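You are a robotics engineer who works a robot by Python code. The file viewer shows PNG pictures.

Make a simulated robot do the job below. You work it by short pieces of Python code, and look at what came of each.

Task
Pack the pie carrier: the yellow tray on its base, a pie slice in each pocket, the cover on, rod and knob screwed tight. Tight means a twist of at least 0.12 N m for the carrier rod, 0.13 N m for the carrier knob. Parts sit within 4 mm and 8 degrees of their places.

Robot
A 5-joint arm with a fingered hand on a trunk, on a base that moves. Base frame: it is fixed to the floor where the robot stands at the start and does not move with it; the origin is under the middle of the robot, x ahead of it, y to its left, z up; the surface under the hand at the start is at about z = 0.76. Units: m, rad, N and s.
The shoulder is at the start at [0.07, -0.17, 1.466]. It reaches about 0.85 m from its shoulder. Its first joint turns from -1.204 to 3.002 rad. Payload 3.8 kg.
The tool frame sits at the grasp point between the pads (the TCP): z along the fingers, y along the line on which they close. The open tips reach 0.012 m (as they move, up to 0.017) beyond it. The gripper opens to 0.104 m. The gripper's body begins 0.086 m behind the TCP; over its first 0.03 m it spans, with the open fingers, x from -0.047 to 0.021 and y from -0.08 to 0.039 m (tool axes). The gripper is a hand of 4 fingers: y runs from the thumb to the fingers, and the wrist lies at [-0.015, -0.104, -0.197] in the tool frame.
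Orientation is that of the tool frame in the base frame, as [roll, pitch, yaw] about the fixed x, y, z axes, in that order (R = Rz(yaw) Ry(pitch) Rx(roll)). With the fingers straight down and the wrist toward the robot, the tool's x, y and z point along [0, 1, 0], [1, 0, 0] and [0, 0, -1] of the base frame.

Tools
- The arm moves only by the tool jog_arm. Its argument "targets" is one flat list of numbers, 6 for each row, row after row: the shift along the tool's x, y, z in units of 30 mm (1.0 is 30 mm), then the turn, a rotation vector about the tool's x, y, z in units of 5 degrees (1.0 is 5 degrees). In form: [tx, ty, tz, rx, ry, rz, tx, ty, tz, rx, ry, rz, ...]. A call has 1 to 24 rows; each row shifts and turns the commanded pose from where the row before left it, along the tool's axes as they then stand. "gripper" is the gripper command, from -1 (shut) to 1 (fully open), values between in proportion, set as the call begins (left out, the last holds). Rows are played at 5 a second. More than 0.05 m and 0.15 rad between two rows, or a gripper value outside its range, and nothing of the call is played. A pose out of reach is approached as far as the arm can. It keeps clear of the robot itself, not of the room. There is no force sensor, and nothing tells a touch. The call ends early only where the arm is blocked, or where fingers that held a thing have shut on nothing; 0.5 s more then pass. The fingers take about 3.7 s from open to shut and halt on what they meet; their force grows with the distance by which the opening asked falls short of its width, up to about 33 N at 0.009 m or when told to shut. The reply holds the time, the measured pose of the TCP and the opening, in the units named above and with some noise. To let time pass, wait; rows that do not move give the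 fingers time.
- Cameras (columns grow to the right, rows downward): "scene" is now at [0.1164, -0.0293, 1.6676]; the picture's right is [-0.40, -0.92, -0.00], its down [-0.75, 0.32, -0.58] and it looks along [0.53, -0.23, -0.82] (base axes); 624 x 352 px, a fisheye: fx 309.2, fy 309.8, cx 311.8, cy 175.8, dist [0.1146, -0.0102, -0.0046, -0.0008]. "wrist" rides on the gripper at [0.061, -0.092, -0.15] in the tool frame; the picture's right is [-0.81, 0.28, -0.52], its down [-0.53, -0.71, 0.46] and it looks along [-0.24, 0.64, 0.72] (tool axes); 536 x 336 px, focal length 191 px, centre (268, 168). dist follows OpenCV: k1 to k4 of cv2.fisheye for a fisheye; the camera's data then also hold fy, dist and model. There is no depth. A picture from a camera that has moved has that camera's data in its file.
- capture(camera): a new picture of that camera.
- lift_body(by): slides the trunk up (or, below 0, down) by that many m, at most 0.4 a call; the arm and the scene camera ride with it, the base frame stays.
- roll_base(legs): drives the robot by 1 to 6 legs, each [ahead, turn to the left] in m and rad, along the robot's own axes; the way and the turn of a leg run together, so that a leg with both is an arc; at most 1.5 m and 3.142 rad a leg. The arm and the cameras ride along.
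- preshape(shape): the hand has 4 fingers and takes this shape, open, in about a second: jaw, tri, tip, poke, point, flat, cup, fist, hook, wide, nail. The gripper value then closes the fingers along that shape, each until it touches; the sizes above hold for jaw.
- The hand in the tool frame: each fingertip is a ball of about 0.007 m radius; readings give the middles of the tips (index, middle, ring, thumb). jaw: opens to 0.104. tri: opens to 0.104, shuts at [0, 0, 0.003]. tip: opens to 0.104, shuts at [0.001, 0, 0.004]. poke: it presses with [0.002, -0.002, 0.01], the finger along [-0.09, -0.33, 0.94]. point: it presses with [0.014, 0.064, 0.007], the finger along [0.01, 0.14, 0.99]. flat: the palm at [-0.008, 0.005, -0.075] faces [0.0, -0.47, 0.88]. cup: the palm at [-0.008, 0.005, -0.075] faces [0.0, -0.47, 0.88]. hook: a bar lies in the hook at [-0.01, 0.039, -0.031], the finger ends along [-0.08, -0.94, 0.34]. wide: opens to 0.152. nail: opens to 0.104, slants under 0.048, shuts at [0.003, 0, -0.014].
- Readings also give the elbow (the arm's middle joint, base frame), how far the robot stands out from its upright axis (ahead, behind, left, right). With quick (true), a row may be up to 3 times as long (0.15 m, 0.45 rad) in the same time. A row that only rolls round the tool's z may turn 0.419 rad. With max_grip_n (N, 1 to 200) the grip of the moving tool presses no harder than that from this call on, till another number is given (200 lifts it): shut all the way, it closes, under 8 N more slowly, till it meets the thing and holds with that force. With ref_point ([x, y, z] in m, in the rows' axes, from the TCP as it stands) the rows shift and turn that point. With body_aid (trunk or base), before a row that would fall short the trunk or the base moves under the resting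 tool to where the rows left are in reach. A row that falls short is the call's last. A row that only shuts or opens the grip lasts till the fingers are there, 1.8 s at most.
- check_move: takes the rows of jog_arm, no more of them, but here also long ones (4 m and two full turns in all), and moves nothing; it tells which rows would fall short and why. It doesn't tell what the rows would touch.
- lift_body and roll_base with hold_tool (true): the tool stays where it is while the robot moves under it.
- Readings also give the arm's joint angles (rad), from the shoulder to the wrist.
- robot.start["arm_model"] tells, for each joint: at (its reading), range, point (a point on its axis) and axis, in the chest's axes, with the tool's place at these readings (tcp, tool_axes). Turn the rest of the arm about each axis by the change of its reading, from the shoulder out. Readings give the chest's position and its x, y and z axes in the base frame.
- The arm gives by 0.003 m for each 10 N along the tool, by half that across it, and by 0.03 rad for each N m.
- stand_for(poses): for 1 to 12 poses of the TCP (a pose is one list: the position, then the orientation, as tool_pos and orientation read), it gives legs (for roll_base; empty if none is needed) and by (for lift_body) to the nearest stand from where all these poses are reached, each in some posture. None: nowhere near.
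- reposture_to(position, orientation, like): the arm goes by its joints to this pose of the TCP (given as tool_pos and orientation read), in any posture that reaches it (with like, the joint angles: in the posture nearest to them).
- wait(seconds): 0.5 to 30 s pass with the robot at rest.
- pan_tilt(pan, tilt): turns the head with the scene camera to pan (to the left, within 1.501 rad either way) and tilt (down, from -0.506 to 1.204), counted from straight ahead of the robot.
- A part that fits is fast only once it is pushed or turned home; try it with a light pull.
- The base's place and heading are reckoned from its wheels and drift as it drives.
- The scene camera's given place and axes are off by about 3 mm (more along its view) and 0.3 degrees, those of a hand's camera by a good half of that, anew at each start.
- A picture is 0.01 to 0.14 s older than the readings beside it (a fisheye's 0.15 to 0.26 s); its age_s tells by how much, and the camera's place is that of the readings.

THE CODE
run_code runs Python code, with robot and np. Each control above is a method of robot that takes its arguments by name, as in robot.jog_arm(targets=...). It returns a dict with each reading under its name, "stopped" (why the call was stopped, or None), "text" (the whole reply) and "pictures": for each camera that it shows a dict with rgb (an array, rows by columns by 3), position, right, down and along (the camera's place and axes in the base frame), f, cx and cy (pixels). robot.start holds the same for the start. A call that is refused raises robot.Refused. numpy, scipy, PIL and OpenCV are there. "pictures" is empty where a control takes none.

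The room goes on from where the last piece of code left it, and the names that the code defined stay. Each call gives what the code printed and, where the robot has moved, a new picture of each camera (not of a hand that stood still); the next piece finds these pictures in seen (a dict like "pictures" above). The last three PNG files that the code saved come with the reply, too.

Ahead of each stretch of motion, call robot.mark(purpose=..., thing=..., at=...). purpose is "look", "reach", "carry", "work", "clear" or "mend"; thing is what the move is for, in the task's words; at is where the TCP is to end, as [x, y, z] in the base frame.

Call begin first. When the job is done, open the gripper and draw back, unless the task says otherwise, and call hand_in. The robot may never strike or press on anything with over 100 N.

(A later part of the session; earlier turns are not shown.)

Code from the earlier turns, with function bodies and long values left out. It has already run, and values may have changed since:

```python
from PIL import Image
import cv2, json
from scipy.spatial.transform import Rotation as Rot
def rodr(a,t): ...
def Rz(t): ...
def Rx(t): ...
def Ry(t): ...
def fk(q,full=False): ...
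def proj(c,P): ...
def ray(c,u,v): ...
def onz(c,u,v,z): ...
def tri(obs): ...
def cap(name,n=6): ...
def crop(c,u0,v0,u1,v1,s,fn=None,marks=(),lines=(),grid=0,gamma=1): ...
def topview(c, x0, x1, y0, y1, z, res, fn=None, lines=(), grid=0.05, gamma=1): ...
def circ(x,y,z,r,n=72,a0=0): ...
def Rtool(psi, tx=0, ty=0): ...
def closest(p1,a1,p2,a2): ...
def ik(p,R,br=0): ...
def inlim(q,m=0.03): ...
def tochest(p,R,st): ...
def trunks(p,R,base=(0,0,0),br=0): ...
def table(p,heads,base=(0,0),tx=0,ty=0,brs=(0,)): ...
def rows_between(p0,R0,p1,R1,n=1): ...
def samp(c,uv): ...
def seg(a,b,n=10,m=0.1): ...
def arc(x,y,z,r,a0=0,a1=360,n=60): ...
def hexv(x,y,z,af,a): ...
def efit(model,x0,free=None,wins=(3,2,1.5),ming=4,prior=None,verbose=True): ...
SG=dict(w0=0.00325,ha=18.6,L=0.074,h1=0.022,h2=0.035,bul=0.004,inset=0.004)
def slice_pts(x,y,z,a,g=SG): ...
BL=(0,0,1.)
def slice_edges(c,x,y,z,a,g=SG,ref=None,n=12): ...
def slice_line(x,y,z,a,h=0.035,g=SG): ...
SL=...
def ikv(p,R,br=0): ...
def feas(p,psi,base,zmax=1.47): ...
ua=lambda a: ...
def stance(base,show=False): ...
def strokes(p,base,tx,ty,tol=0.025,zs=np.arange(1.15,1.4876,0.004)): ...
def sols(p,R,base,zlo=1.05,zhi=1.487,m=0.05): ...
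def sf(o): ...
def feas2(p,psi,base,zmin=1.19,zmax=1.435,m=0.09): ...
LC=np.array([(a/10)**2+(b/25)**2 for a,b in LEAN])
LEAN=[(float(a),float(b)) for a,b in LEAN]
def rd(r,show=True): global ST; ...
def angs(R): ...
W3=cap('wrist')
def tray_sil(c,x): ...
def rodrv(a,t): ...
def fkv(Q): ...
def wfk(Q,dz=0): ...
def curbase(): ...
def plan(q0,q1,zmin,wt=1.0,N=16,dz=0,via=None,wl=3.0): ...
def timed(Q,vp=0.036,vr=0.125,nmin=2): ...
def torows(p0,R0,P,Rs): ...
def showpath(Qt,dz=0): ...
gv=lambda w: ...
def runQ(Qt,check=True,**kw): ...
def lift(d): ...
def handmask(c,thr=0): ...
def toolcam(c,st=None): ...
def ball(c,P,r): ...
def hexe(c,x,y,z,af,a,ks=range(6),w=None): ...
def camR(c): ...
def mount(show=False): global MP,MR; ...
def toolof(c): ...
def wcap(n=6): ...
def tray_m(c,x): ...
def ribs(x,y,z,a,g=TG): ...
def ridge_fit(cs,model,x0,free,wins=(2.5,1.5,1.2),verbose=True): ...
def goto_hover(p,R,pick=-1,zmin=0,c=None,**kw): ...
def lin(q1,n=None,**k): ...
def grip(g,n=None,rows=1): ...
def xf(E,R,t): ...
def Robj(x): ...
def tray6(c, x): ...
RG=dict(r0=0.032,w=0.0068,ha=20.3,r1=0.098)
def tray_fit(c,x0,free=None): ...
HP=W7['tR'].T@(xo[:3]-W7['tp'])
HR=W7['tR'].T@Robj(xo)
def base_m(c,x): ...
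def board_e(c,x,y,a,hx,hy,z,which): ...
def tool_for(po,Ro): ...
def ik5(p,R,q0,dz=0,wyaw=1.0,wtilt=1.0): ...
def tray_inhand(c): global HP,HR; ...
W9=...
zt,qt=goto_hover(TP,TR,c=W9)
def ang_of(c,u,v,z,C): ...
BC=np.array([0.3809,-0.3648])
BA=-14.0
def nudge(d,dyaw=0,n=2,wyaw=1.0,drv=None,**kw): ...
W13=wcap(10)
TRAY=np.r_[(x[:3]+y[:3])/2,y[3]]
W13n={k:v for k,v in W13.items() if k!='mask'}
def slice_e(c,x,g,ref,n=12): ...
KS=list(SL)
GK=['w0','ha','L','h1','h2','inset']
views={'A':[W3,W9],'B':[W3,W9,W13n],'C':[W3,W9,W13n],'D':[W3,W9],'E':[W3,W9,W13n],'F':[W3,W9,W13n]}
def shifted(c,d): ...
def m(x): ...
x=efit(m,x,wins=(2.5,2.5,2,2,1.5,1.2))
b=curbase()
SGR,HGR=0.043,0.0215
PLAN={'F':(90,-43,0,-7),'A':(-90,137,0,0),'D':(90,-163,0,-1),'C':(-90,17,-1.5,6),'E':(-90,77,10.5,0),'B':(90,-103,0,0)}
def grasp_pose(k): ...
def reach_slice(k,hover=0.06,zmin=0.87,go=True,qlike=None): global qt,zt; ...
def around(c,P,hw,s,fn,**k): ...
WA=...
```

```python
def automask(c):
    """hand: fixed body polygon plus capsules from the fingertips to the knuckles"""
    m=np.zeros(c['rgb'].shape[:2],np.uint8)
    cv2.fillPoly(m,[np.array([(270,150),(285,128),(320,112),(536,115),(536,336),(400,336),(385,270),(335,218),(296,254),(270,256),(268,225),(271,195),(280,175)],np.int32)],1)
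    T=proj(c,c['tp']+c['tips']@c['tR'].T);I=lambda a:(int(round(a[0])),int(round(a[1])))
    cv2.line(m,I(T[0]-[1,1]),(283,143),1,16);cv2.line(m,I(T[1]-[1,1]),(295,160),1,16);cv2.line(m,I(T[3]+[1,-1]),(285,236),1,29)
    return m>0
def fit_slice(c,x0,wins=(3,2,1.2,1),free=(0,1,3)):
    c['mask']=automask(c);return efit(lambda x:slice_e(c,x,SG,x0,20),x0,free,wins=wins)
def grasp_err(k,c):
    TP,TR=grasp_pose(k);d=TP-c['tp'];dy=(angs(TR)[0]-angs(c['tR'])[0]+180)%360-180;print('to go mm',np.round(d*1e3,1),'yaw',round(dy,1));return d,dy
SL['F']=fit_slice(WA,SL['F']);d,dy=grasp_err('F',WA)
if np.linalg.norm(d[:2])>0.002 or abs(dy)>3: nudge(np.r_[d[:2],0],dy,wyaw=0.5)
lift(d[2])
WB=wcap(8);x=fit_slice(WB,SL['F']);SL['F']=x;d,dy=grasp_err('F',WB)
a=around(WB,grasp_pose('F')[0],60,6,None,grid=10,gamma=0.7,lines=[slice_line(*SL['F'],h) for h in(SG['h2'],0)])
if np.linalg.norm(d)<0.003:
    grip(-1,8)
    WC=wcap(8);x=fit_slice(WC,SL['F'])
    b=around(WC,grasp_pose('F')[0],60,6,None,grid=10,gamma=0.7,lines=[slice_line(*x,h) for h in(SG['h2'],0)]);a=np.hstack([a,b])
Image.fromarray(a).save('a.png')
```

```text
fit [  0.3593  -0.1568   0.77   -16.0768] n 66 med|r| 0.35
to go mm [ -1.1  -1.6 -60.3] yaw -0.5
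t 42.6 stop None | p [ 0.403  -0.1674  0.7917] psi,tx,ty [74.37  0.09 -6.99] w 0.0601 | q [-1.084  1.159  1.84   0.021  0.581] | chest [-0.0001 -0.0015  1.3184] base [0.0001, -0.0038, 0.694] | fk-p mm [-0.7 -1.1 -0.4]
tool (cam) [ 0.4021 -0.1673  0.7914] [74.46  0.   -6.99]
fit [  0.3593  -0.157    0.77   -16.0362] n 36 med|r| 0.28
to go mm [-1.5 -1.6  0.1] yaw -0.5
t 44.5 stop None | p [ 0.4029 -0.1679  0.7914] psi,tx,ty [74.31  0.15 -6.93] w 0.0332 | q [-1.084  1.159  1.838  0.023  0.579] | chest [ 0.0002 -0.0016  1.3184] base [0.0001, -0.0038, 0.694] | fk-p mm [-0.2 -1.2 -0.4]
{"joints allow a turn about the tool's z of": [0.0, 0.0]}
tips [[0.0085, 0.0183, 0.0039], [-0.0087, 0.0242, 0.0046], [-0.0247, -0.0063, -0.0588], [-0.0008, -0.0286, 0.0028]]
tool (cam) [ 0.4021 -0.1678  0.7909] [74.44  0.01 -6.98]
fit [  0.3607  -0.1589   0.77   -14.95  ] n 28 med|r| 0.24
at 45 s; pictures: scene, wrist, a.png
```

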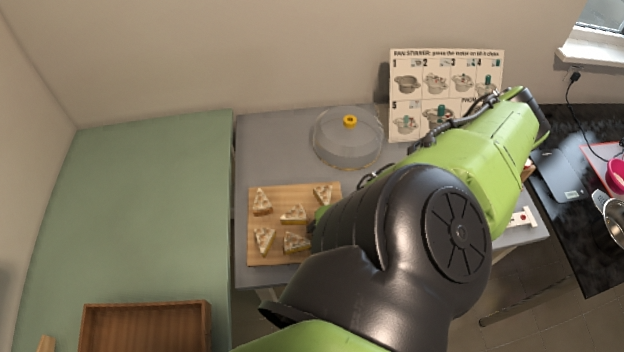

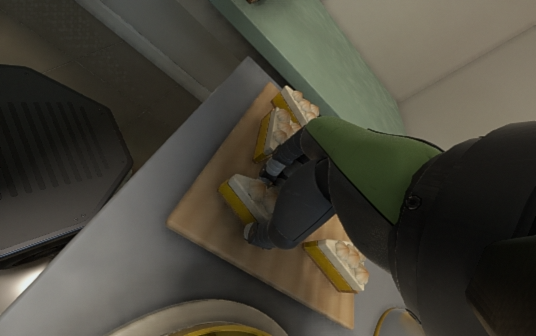

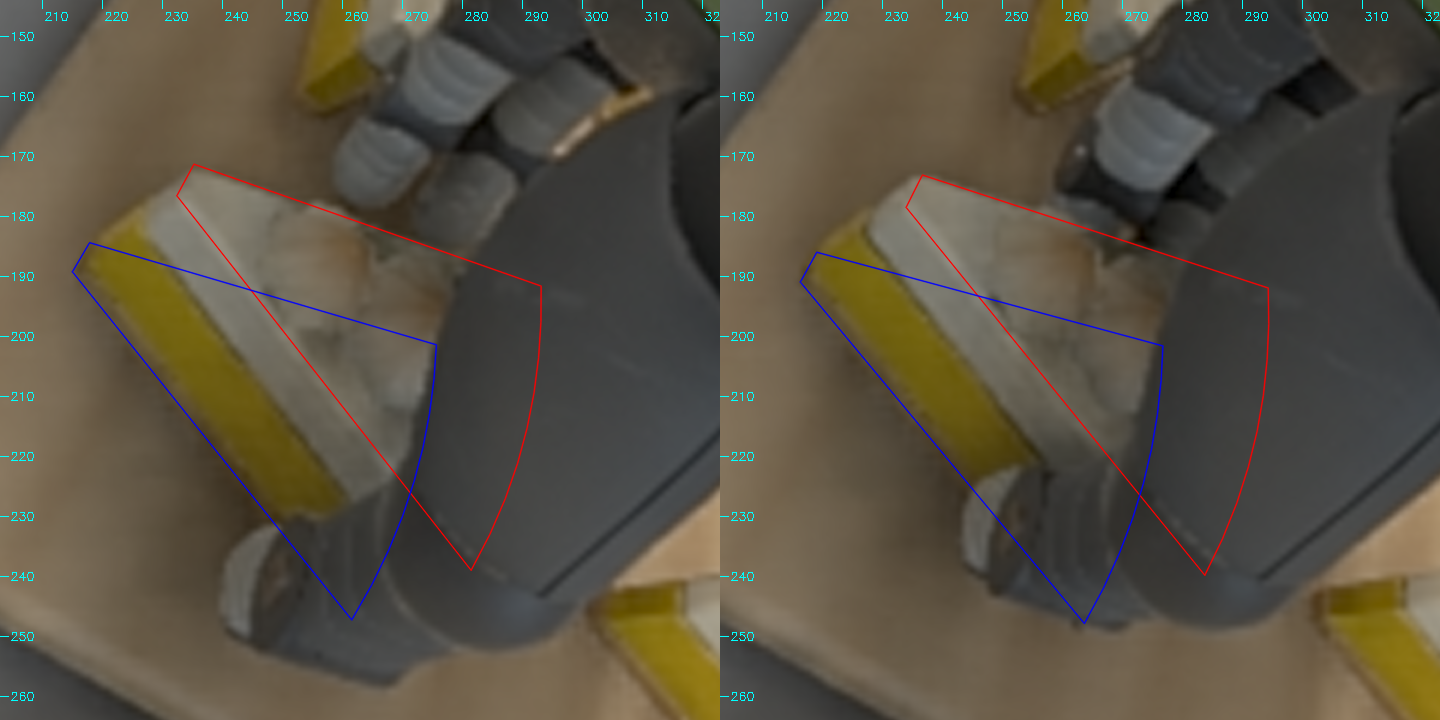

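```python
SG.update(h1=0.0207,h2=0.0325)
for k in SL: SL[k][2]=0.7715
x[2]=0.7715
def set_inhand(c,x):
    global HP,HR
    HP=c['tR'].T@(x[:3]-c['tp']);HR=c['tR'].T@(Rz(np.radians(x[3])) if len(x)==4 else Robj(x))
def objnow(c):
    Ro=c['tR']@HR;po=c['tp']+c['tR']@HP;a=np.degrees(np.arctan2(Ro[1,0],Ro[0,0]));rv=np.degrees(Rot.from_matrix(Ro@Rz(np.radians(-a))).as_rotvec());return np.r_[po,a,rv[:2]]
def incam(c,R,t):
    samp(c,np.zeros((1,2)));o=dict(c);o['position']=R.T@(c['position']-t)
    for k in('right','down','along'):o[k]=R.T@c[k]
    return o
def slice_inhand(c,update=True):
    global HP,HR
    c['mask']=automask(c);co=incam(c,c['tR']@HR,c['tp']+c['tR']@HP);z=np.zeros(4)
    x=efit(lambda x:slice_e(co,x,SG,z,24),z,[0,1,3],wins=(2.5,1.5,1,1),verbose=False);print('in-hand shift mm',np.round(x[:2]*1e3,1),'deg',round(x[3],1))
    if update: HP=HP+HR@x[:3];HR=HR@Rz(np.radians(x[3]))
    return x
def held_lines(c):
    R=c['tR']@HR;t=c['tp']+c['tR']@HP;return [slice_line(0,0,0,0,h)@R.T+t for h in(SG['h2'],0)]
RT=0.0305
def pocket(a):
    a=a+(TRAY[3]+30-a+30)%60-30;return np.r_[TRAY[:2]+RT*ua(a),TRAY[2]+0.003,a]
def place_pose(k):
    P=pocket(PLAN[k][1]);return tool_for(P[:3],Rz(np.radians(P[3])))
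def tray_lines(): return [circ(TRAY[0],TRAY[1],TRAY[2]+0.01,0.108)]+ribs(TRAY[0],TRAY[1],TRAY[2]+0.01,TRAY[3],RG)
def carry_slice(k,hover=0.055,zmin=0.87):
    global zt,qt,WD
    TP,TR=place_pose(k);so=sols(TP,TR,curbase(),m=0.03);print(sf(so));zt,qt=max(so,key=lambda s:s[0])
    robot.mark(purpose='carry',thing='pie slice',at=[float(v) for v in TP])
    Z=min(1.486,max(zt+hover,ST['cp'][2]+0.06))
    lift(Z-ST['cp'][2]);WD=wcap();x=slice_inhand(WD)
    if np.abs(x[:2]).max()>0.003 or abs(x[3])>5 or ST['width']<0.02: print('slice moved in the hand');return False
    TP,TR=place_pose(k);zt,qt=min(sols(TP,TR,curbase(),m=0.03),key=lambda s:np.abs(s[1]-qt).sum())
    Qt=timed(plan(ST['q'],qt,zmin,wt=2.0),vp=0.032,vr=0.115);p,R,ps=wfk(Qt);print(len(Qt),'z',np.round(p[:,2],3),'tilt',np.round(np.degrees(np.arccos(np.clip((R@HR)[:,2,2],-1,1)))))
    if not runQ(Qt): return False
    if ST['cp'][2]>zt+hover+0.015: lift(zt+0.045-ST['cp'][2])
    return True
set_inhand(WC,x)
if carry_slice('F'):
    WE=wcap(8);slice_inhand(WE,False)
    crop(WE,90,100,370,336,5,'a.png',gamma=0.7,lines=held_lines(WE)+tray_lines())
```

```text
1.383 [-0.9   0.93  0.92  0.62  0.77]
t 46.5 stop None | p [ 0.4018 -0.1686  0.911 ] psi,tx,ty [74.31  0.15 -6.93] w 0.0319 | q [-1.084  1.157  1.838  0.023  0.579] | chest [ 0.     -0.0021  1.4381] base [0.0001, -0.0038, 0.694] | fk-p mm [ 0.2 -1.  -0.6]
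tool (cam) [ 0.4028 -0.1679  0.9108] [74.52 -0.08 -6.92]
in-hand shift mm [0.4 0.4] deg -0.8
10 z [0.906 0.899 0.893 0.889 0.886 0.884 0.881 0.873 0.863 0.857] tilt [0. 0. 0. 0. 0. 0. 0. 0. 0. 0.]
t 48.9 stop None | p [ 0.437  -0.4107  0.8586] psi,tx,ty [46.95 -0.15 -6.88] w 0.0325 | q [-0.899  0.935  0.922  0.627  0.763] | chest [-0.0001 -0.0021  1.4384] base [0.0001, -0.0038, 0.694] | fk-p mm [ 0.3 -0.6 -1. ]
{"joints allow a turn about the tool's z of": [0.0, 0.0]}
q err [ 0.0029 -0.0026 -0.0056  0.007   0.0019]
tool (cam) [ 0.4381 -0.4108  0.8588] [46.94 -0.32 -6.81]
in-hand shift mm [-0.3  0.3] deg -0.5
at 49 s; pictures: scene, wrist, a.png
```

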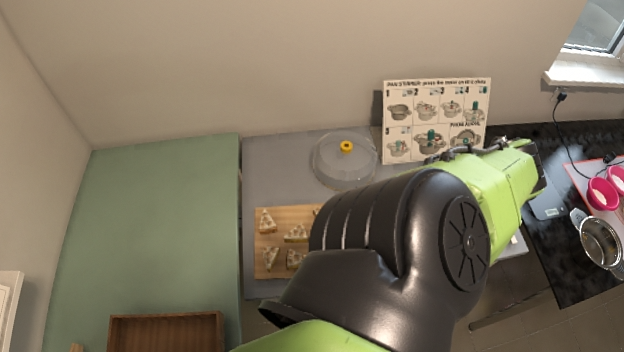

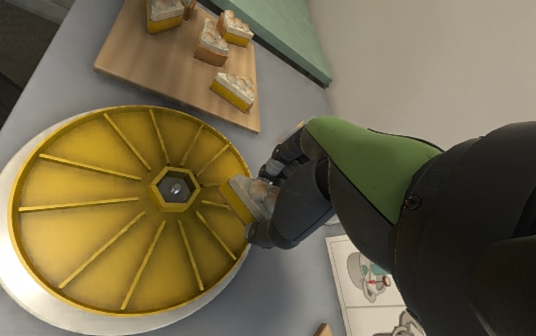

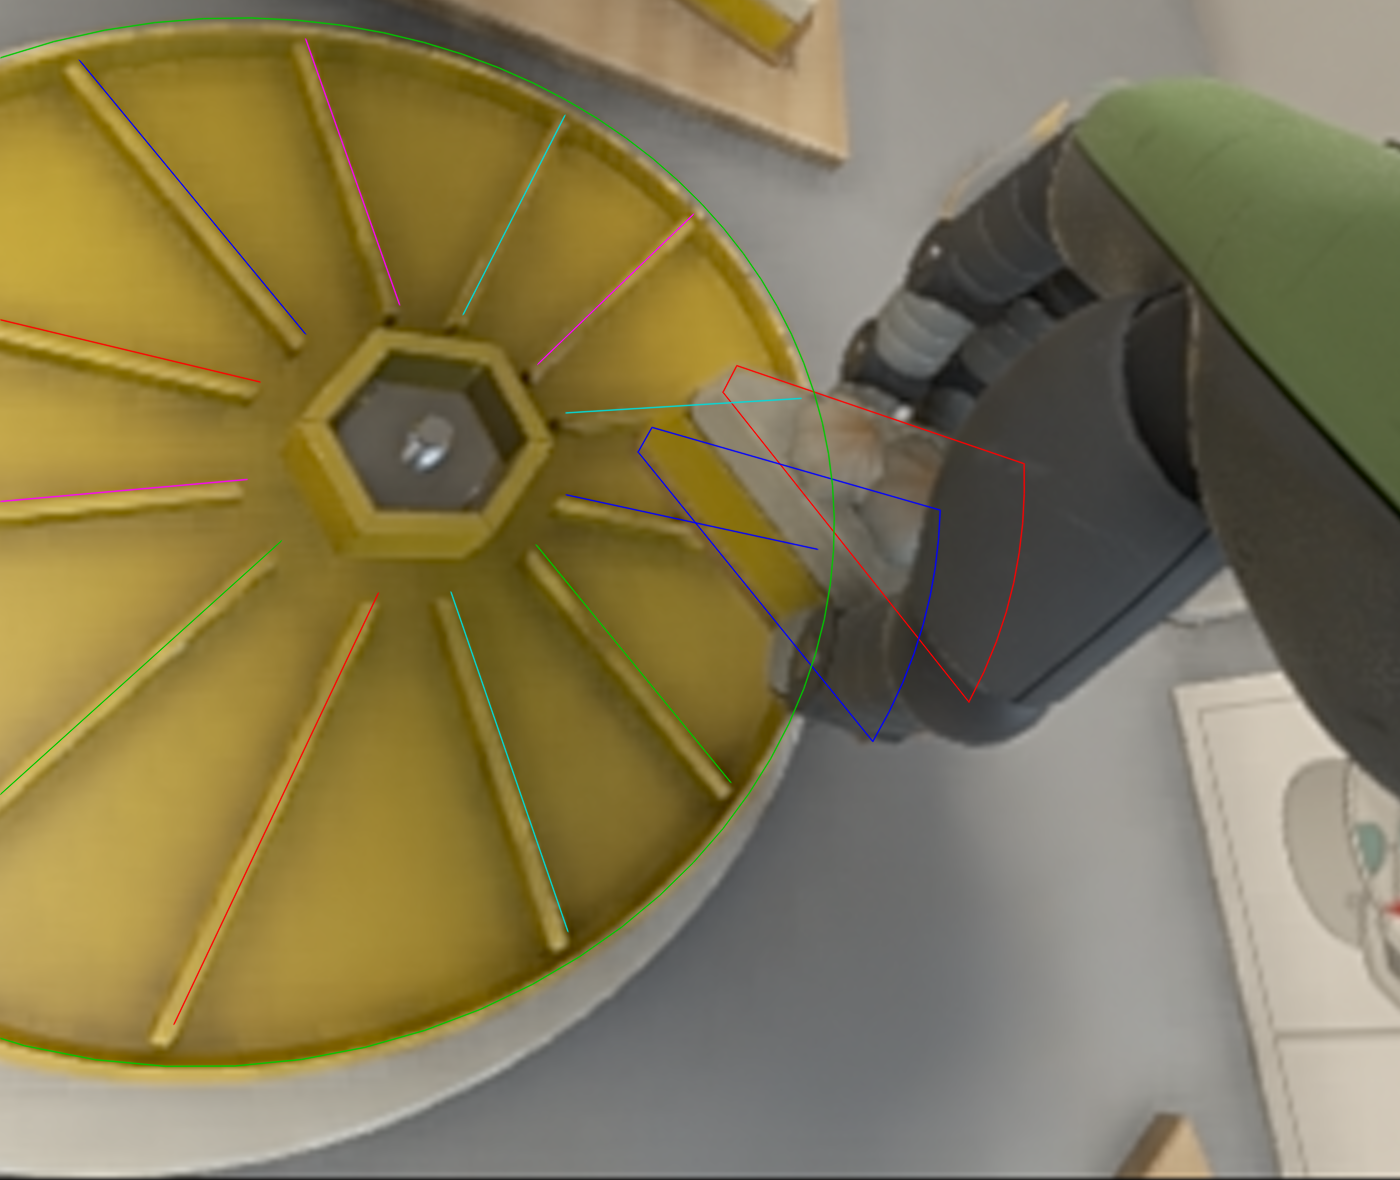

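```python
PLACED=[]
def hull_mask(c,P,m,pad=2):
    uv=proj(c,P);ok=((P-c['position'])@c['along']>0.02)
    if ok.sum()<3:return
    h=cv2.convexHull(np.clip(np.round(uv[ok]),-3000,3000).astype(np.int32));cv2.fillPoly(m,[h],1);cv2.polylines(m,[h],True,1,2*pad+1)
def fullmask(c,held=True):
    m=automask(c).astype(np.uint8)
    if held: hull_mask(c,np.vstack(held_lines(c)),m)
    for a in PLACED: P=pocket(a);hull_mask(c,np.vstack([slice_line(*P,0),slice_line(*P,0.022),slice_line(*P,0.037)]),m,3)
    return m>0
def refit_tray(c,held=True):
    global TRAY
    c['mask']=fullmask(c,held)
    x=efit(lambda x:tray6(c,x),np.r_[TRAY,0,0],[0,1,2],wins=(5,3,2,1,1),verbose=False)
    x=efit(lambda x:tray6(c,x),x,[0,1,2],wins=(1,))
    y=ridge_fit([c],lambda y:[seg(*r,12) for r in ribs(y[0],y[1],y[2]+0.010,y[3],RG)],x,[0,1,3],wins=(2,1.5,1.5))
    TRAY=np.r_[(2*x[:3]+y[:3])/3,y[3]]
def place_err(k,c):
    P=pocket(PLAN[k][1]);o=objnow(c);dy=(P[3]-o[3]+180)%360-180
    mid=c['tp']+c['tR']@(HP+HR@[SGR,0,0]);d=np.r_[P[:2]+SGR*ua(P[3]),P[2]]-mid
    print('place: to go mm',np.round(d*1e3,1),'yaw',round(dy,1),'tilt',np.round(o[4:],1));return d,dy
def lower_slice(k,c):
    refit_tray(c);d,dy=place_err(k,c)
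    if np.linalg.norm(d[:2])>0.001 or abs(dy)>1.5: nudge(np.r_[d[:2],0],dy)
    lift(d[2]+0.012);c=wcap(8);slice_inhand(c);refit_tray(c);d,dy=place_err(k,c)
    crop(c,150,120,330,300,6,'a.png',gamma=0.7,lines=held_lines(c)+tray_lines());return c,d,dy
WF,d,dy=lower_slice('F',WE)
```

```text
fit [ 0.382  -0.3653  0.7779 46.9761  0.      0.    ] n 175 med|r| 0.10
ridge [ 0.3816 -0.3658  0.7779 46.8521  0.      0.    ] 128 med 0.24
place: to go mm [ -2.   -2.7 -58.5] yaw 0.1 tilt [ 0.4 -0.1]
t 49.4 stop None | p [ 0.4367 -0.4121  0.8585] psi,tx,ty [47.01 -0.15 -6.88] w 0.0324 | q [-0.899  0.932  0.916  0.632  0.757] | chest [-0.0002 -0.0021  1.4383] base [0.0001, -0.0038, 0.694] | fk-p mm [-1.2 -1.  -1.4]
{"joints allow a turn about the tool's z of": [0.0, 0.0]}
q err [-0.0002  0.      0.0047 -0.0057 -0.0022]
t 50.4 stop None | p [ 0.4384 -0.4126  0.8103] psi,tx,ty [47.2  -0.26 -6.7 ] w 0.0323 | q [-0.902  0.937  0.916  0.635  0.763] | chest [ 0.0011 -0.0002  1.3898] base [0.0001, -0.0038, 0.694] | fk-p mm [-0.8  0.8 -0.4]
tool (cam) [ 0.4379 -0.4116  0.8096] [47.27 -0.29 -6.73]
in-hand shift mm [-1.6 -0.1] deg -2.5
fit [ 0.3825 -0.364   0.777  46.8521  0.      0.    ] n 150 med|r| 0.11
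ridge [ 0.3821 -0.3648  0.777  46.9392  0.      0.    ] 122 med 0.26
place: to go mm [  1.4  -0.3 -10.1] yaw 2.4 tilt [ 0.4 -0. ]
at 50 s; pictures: scene, wrist, a.png
```

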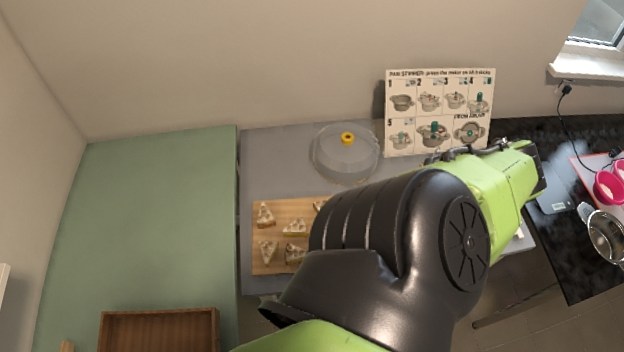

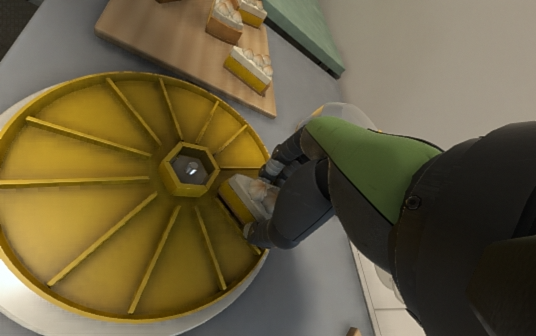

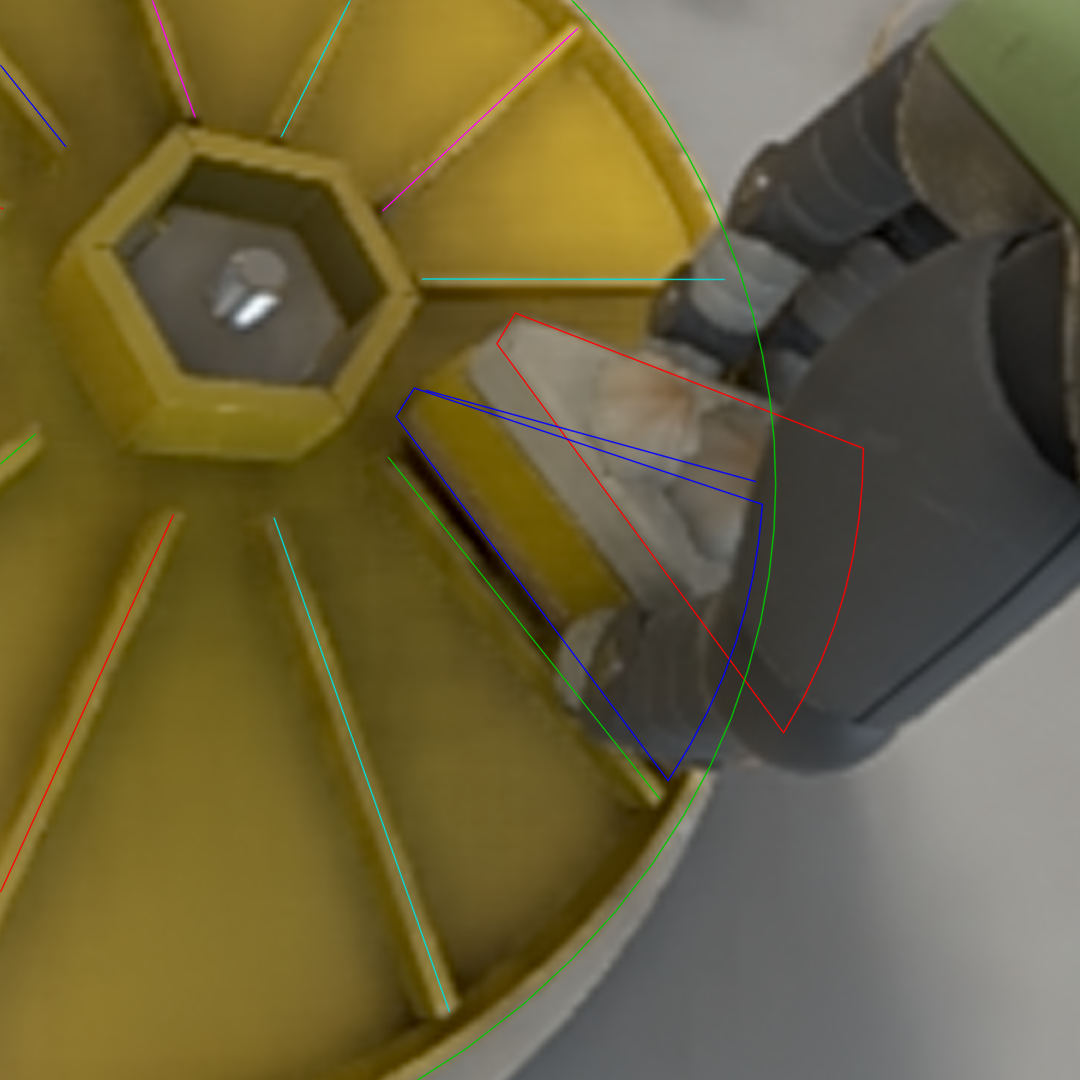

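```python
_slice_e=slice_e
def slice_e(c,x,g,ref,n=12): return [e for e in _slice_e(c,x,g,ref,n) if len(e)==3 and e[2]==BL]
for c in(WC,WD,WE): slice_inhand(c,False)
slice_inhand(WF);d,dy=place_err('F',WF)
def set_down(k,c,d,dy):
    if np.linalg.norm(d[:2])>0.0014 or abs(dy)>2: nudge(np.r_[d[:2],0],dy)
    lift(d[2]-0.0003);c=wcap(8);x=slice_inhand(c,False);place_err(k,c)
    crop(c,180,140,320,280,6,'a.png',gamma=0.7,lines=held_lines(c));return c
WG=set_down('F',WF,d,dy)
```

```text
in-hand shift mm [1.2 0.1] deg 2.3
in-hand shift mm [1.6 0.2] deg 2.1
in-hand shift mm [1.3 0.4] deg 1.8
in-hand shift mm [1.3 0.7] deg 1.1
place: to go mm [ -0.6  -0.5 -10.1] yaw 1.3 tilt [ 0.4 -0. ]
t 51.2 stop None | p [ 0.4357 -0.4127  0.8011] psi,tx,ty [47.07 -0.15 -6.93] w 0.0318 | q [-0.901  0.932  0.915  0.635  0.757] | chest [ 0.0014 -0.0004  1.3816] base [0.0001, -0.0038, 0.694] | fk-p mm [ 0.5  0.6 -0.4]
tool (cam) [ 0.437  -0.4103  0.8009] [47.17 -0.22 -6.79]
in-hand shift mm [ 0.3 -1.2] deg 2.5
place: to go mm [ 0.3 -1.7 -1.5] yaw 1.4 tilt [ 0.3 -0. ]
at 51 s; pictures: scene, wrist, a.png
```

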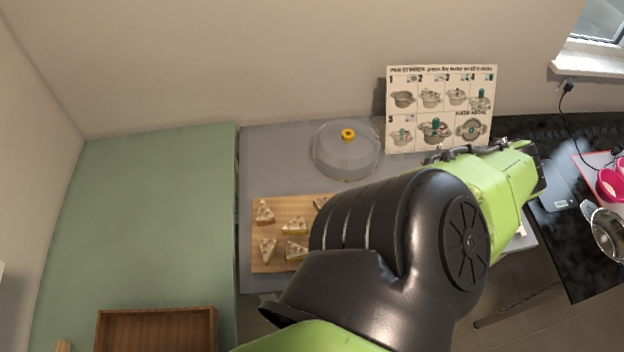

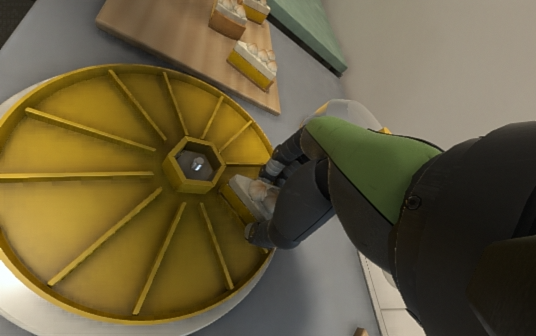

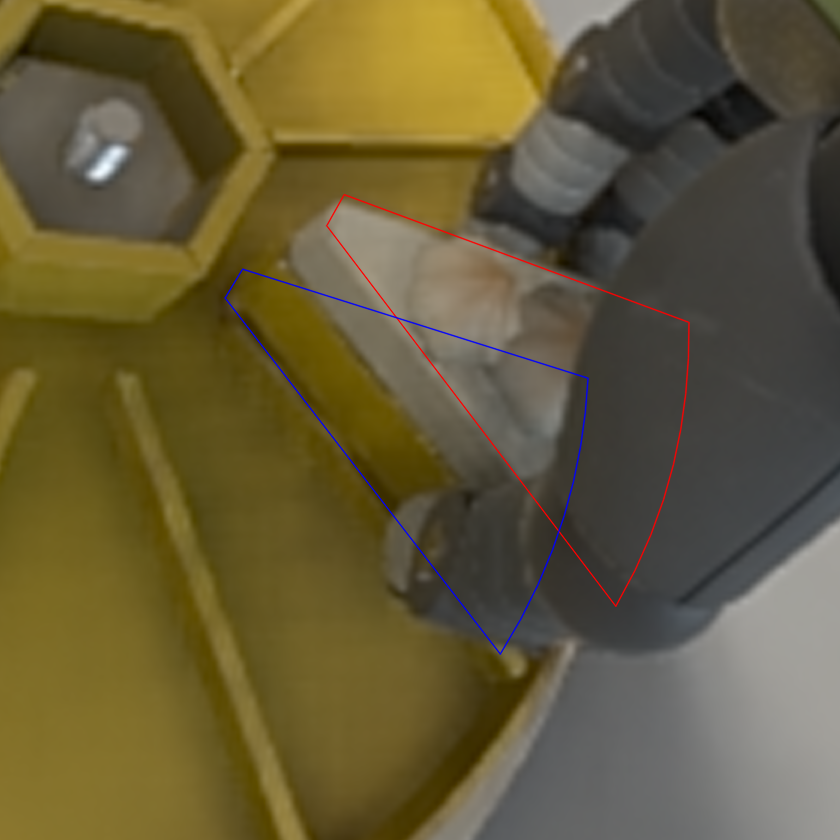

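```python
def check_placed(c,a):
    P=pocket(a);x=fit_slice(c,P,wins=(3,2,1.2,1));Ra=Rz(np.radians(P[3]))
    dm=Ra.T@(np.r_[x[:2]+SGR*ua(x[3]),0]-np.r_[P[:2]+SGR*ua(P[3]),0]);print('pocket',a,'slice off: out,side mm',np.round(dm[:2]*1e3,1),'deg',round(x[3]-P[3],1));return x
def release_slice(k,up=0.052):
    a=PLAN[k][1];robot.mark(purpose='clear',thing='pie slice',at=[float(v) for v in ST['p']+[0,0,up]])
    grip(gv(0.057));lift(min(up,1.486-ST['cp'][2]));PLACED.append(a)
    c=wcap(8);refit_tray(c,False);x=check_placed(c,a);P=pocket(a)
    around(c,np.r_[P[:2]+0.03*ua(P[3]),0.79],75,6,'a.png',gamma=0.7,lines=[slice_line(*P,h) for h in(SG['h2'],0.007)]);return c
WH=release_slice('F')
Qt=reach_slice('A',go=False)
```

```text
t 52.5 stop None | p [ 0.4356 -0.4126  0.801 ] psi,tx,ty [47.07 -0.15 -6.93] w 0.0572 | q [-0.901  0.932  0.915  0.634  0.757] | chest [ 0.0015 -0.0005  1.3816] base [0.0001, -0.0038, 0.694] | fk-p mm [ 0.6  0.2 -0.4]
{"joints allow a turn about the tool's z of": [0.0, 0.0]}
tips [[0.0094, 0.0344, 0.0045], [-0.0087, 0.0349, 0.0041], [-0.024, -0.0071, -0.057], [-0.0001, -0.0367, 0.0032]]
t 53.8 stop None | p [ 0.4366 -0.4118  0.853 ] psi,tx,ty [47.29 -0.09 -6.7 ] w 0.0577 | q [-0.904  0.937  0.918  0.635  0.763] | chest [-0.0003  0.0002  1.4319] base [0.0001, -0.0038, 0.694] | fk-p mm [-1.1  0.6 -0.9]
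tool (cam) [ 0.4359 -0.4114  0.8519] [47.24 -0.18 -6.61]
fit [ 0.3814 -0.3641  0.7771 46.9392  0.      0.    ] n 181 med|r| 0.10
ridge [ 0.3812 -0.3647  0.7771 46.8956  0.      0.    ] 117 med 0.20
fit [  0.4027  -0.3852   0.7801 -42.1134] n 41 med|r| 0.20
pocket -43 slice off: out,side mm [-0.6  0.1] deg 1.0
1.175 [-0.91  1.9   1.78  0.23  1.31]
15 z [0.859 0.872 0.887 0.901 0.914 0.926 0.938 0.95  0.964 0.978 0.993 1.009 1.027 1.042 1.05 ] lean [6. 5. 4. 3. 2. 1. 1. 2. 2. 2. 2. 2. 1. 0. 0.]
0 [ 0.443 -0.403  0.859] [48.8 -0.4 -6.2] [-0.92  0.97  0.95  0.63  0.77] elb [ 0.24 -0.39  1.29]
1 [ 0.458 -0.384  0.872] [52.  -0.8 -5.1] [-0.95  1.02  1.01  0.63  0.8 ] elb [ 0.25 -0.39  1.3 ]
2 [ 0.474 -0.358  0.887] [55.9 -1.1 -3.7] [-0.98  1.1   1.09  0.62  0.83] elb [ 0.27 -0.39  1.32]
3 [ 0.488 -0.331  0.901] [59.5 -1.3 -2.4] [-1.    1.17  1.17  0.6   0.86] elb [ 0.29 -0.39  1.34]
4 [ 0.5   -0.302  0.914] [62.8 -1.3 -1.3] [-1.02  1.24  1.24  0.57  0.9 ] elb [ 0.31 -0.38  1.35]
5 [ 0.511 -0.272  0.926] [65.8 -1.3 -0.3] [-1.03  1.31  1.31  0.54  0.93] elb [ 0.33 -0.38  1.36]
6 [ 0.52  -0.242  0.938] [68.6 -1.2  0.5] [-1.03  1.38  1.37  0.51  0.97] elb [ 0.35 -0.37  1.37]
7 [ 0.529 -0.212  0.95 ] [71.1 -1.2  1.1] [-1.03  1.46  1.44  0.48  1.01] elb [ 0.36 -0.36  1.39]
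8 [ 0.536 -0.182  0.964] [73.3 -1.1  1.5] [-1.02  1.53  1.5   0.44  1.05] elb [ 0.38 -0.34  1.4 ]
9 [ 0.543 -0.152  0.978] [75.3 -0.9  1.7] [-1.01  1.6   1.55  0.4   1.1 ] elb [ 0.4  -0.33  1.41]
10 [ 0.548 -0.122  0.993] [77.1 -0.8  1.7] [-0.99  1.67  1.61  0.37  1.15] elb [ 0.41 -0.32  1.43]
11 [ 0.552 -0.093  1.009] [78.7 -0.6  1.5] [-0.97  1.74  1.66  0.32  1.2 ] elb [ 0.42 -0.3   1.44]
12 [ 0.556 -0.064  1.027] [80.1 -0.4  1. ] [-0.94  1.81  1.72  0.28  1.25] elb [ 0.44 -0.29  1.46]
13 [ 0.558 -0.042  1.042] [81.2 -0.1  0.4] [-0.92  1.87  1.76  0.25  1.29] elb [ 0.44 -0.27  1.47]
14 [ 0.558 -0.031  1.05 ] [81.7 -0.   0. ] [-0.91  1.9   1.78  0.23  1.31] elb [ 0.45 -0.26  1.48]
at 54 s; pictures: scene, wrist, a.png
```

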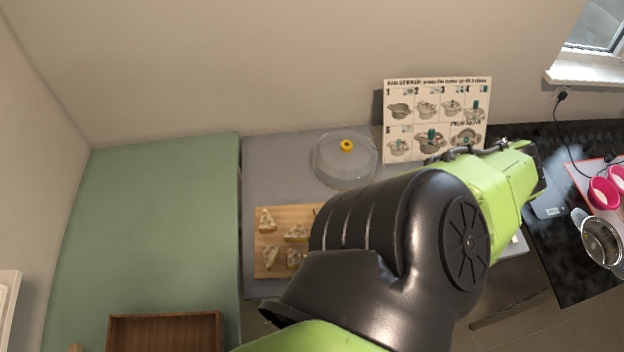

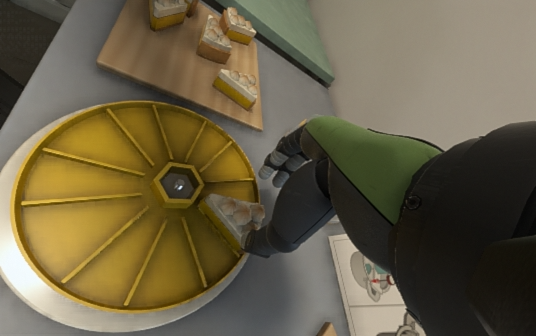

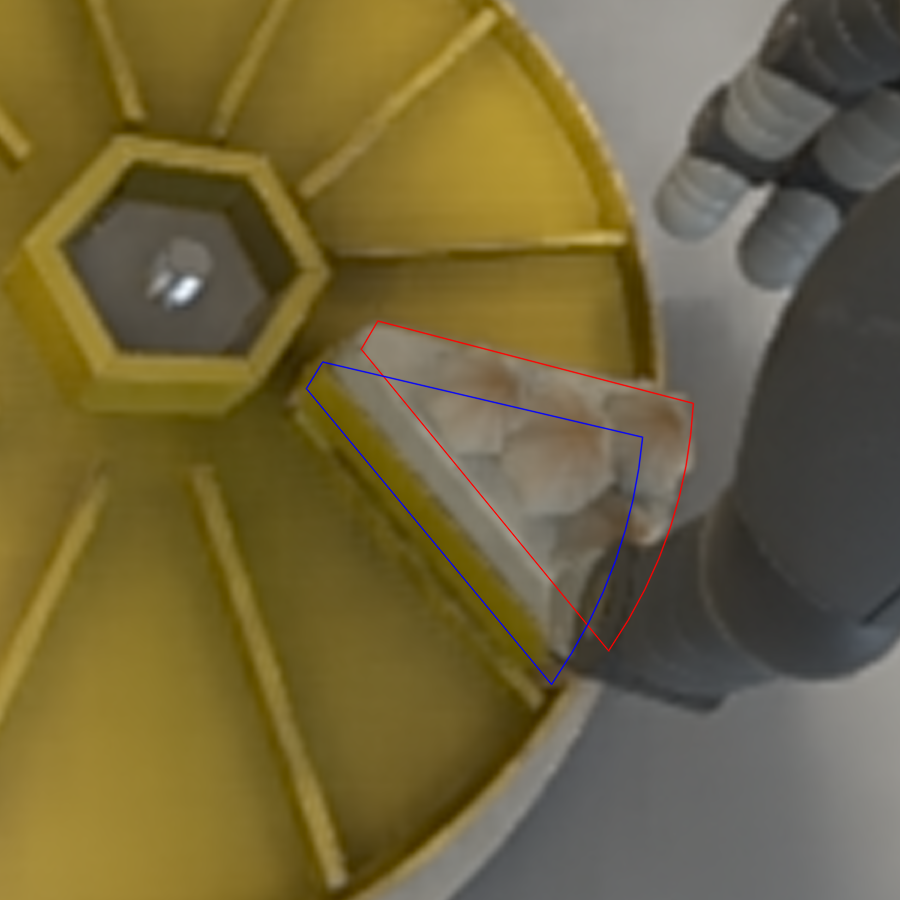

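```python
def pick_slice(k):
    global WA,WB,WC
    WA=wcap(8);old=SL[k].copy();x=fit_slice(WA,SL[k],wins=(4,3,2,1.2,1))
    show=lambda c,x:around(c,grasp_pose(k)[0],60,4,None,gamma=0.7,lines=[slice_line(*x,h) for h in(SG['h2'],0)])
    ims=[show(WA,x)];save=lambda:Image.fromarray(np.hstack(ims)).save('b.png')
    ok=match(WA,x);print('match',ok)
    if np.linalg.norm(x[:2]-old[:2])>0.007 or abs(x[3]-old[3])>6 or ok<0.7: save();print('slice not where expected');return False
    SL[k]=x;d,dy=grasp_err(k,WA)
    if np.linalg.norm(d[:2])>0.0022 or abs(dy)>3: nudge(np.r_[d[:2],0],dy,wyaw=0.5)
    lift(d[2])
    WB=wcap(8);x=fit_slice(WB,SL[k]);ims.append(show(WB,x));SL[k]=x;d,dy=grasp_err(k,WB);ok=match(WB,x);print('match',ok)
    if np.linalg.norm(d)>0.0045 or ok<0.6: save();print('off at the grasp');return False
    grip(-1,8);WC=wcap(8);x=fit_slice(WC,SL[k]);ims.append(show(WC,x));save();set_inhand(WC,x);return True
def match(c,x):
    """share of outline points with cream (more blue) inside than outside"""
    ctr=proj(c,np.r_[x[:2]+0.04*ua(x[3]),x[2]+0.03]);good=[]
    for e in slice_e(c,x,SG,x,20):
        P,T=e[1];uv=proj(c,P);t=proj(c,P+T*1e-4)-uv;t/=np.linalg.norm(t,axis=1)[:,None];n=np.stack([-t[:,1],t[:,0]],1);n*=np.sign(((ctr-uv)*n).sum(1))[:,None]
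        v=~c['mask'][np.clip(np.round(uv[:,1]).astype(int),0,335),np.clip(np.round(uv[:,0]).astype(int),0,535)]
        good+=list((samp(c,uv+1.5*n)[:,2]-samp(c,uv-1.5*n)[:,2]>6)[v])
    return round(float(np.mean(good)),2)
if reach_slice('A'): ok=pick_slice('A')
```

```text
1.175 [-0.91  1.9   1.78  0.23  1.31]
15 z [0.859 0.872 0.887 0.901 0.914 0.926 0.938 0.95  0.964 0.978 0.993 1.009 1.027 1.042 1.05 ] lean [6. 5. 4. 3. 2. 1. 1. 2. 2. 2. 2. 2. 1. 0. 0.]
t 57.2 stop None | p [ 0.5587 -0.0327  1.0484] psi,tx,ty [81.71  0.38 -0.23] w 0.0607 | q [-0.913  1.906  1.78   0.225  1.311] | chest [-0.0005  0.0006  1.4322] base [0.0001, -0.0039, 0.694] | fk-p mm [-0.5  1.   0.4]
{"joints allow a turn about the tool's z of": [0.0, 0.0]}
q err [-0.0052  0.0028  0.0003 -0.0061 -0.0012]
t 60.0 stop None | p [ 0.559  -0.0327  0.8525] psi,tx,ty [81.66  0.26 -0.23] w 0.0607 | q [-0.913  1.904  1.78   0.225  1.307] | chest [ 0.0001 -0.0005  1.2347] base [0.0001, -0.0038, 0.694] | fk-p mm [-0.2 -0.4 -1.4]
tool (cam) [ 0.5585 -0.0326  0.8512] [81.77  0.26 -0.16]
fit [  0.5991  -0.0407   0.7715 170.8579] n 32 med|r| 0.20
match 0.8
to go mm [ -1.8  -1.3 -58.2] yaw -0.9
t 61.2 stop None | p [ 0.555  -0.035   0.8518] psi,tx,ty [82.28 -0.44  0.63] w 0.0607 | q [-0.911  1.89   1.773  0.251  1.297] | chest [ 0.0004 -0.0006  1.2347] base [0.0001, -0.0038, 0.694] | fk-p mm [ 1.2  0.6 -1.1]
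{"joints allow a turn about the tool's z of": [0.0, 0.0]}
q err [ 0.0015 -0.0054  0.0026 -0.0011 -0.0024]
t 62.5 stop None | p [ 0.5562 -0.0339  0.7939] psi,tx,ty [82.28 -0.44  0.52] w 0.0607 | q [-0.909  1.892  1.773  0.251  1.297] | chest [ 0.0008 -0.0002  1.178 ] base [0.0001, -0.0038, 0.694] | fk-p mm [1.3 0.6 1.2]
tool (cam) [ 0.5546 -0.0321  0.7928] [82.3  -0.55  0.42]
fit [  0.6006  -0.0353   0.7715 173.6015] n 17 med|r| 0.14
to go mm [3.3 1.6 0.2] yaw 1.3
match 1.0
t 64.6 stop None | p [ 0.5573 -0.0336  0.7925] psi,tx,ty [82.28 -0.44  0.63] w 0.0345 | q [-0.911  1.89   1.773  0.251  1.297] | chest [ 0.0012 -0.0003  1.178 ] base [0.0001, -0.0038, 0.694] | fk-p mm [-0.3 -0.5  1.5]
{"joints allow a turn about the tool's z of": [0.0, 0.0]}
tips [[0.0093, 0.0258, 0.0039], [-0.0101, 0.0199, 0.0039], [-0.0254, -0.006, -0.0609], [-0.0008, -0.0284, 0.0032]]
tool (cam) [ 0.5563 -0.0333  0.7934] [82.37 -0.56  0.44]
fit [  0.6021  -0.0337   0.7715 174.0373] n 13 med|r| 0.10
at 65 s; pictures: scene, wrist, b.png
```

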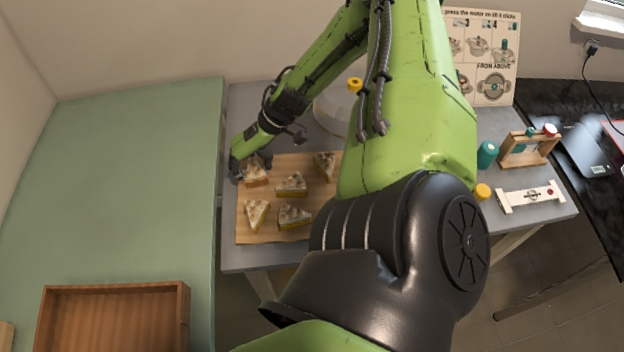

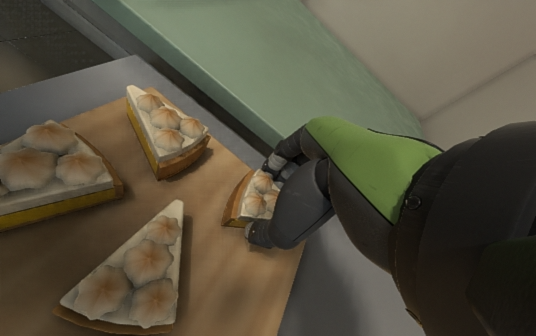

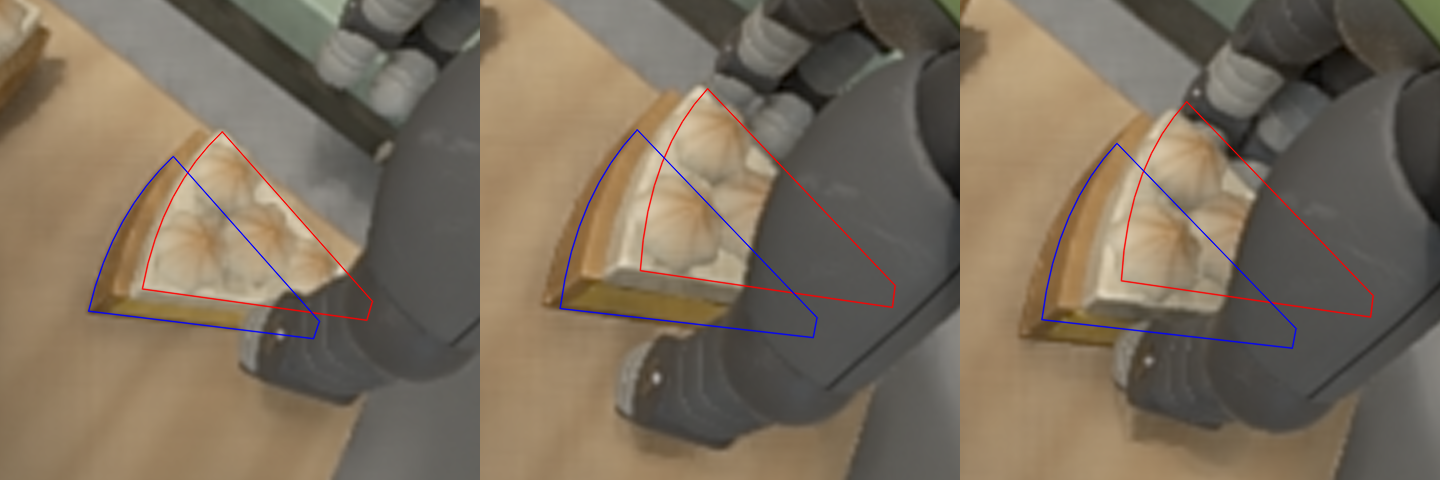

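```python
crop(WC,210,155,295,245,12,'a.png',gamma=0.7,grid=5)
crop(WC,0,70,230,336,5,'b.png',gamma=0.7,grid=10,lines=[slice_line(*SL[k],h) for k in 'BDE' for h in(SG['h2'],0)])
```

```text
at 65 s; pictures: a.png, b.png
```

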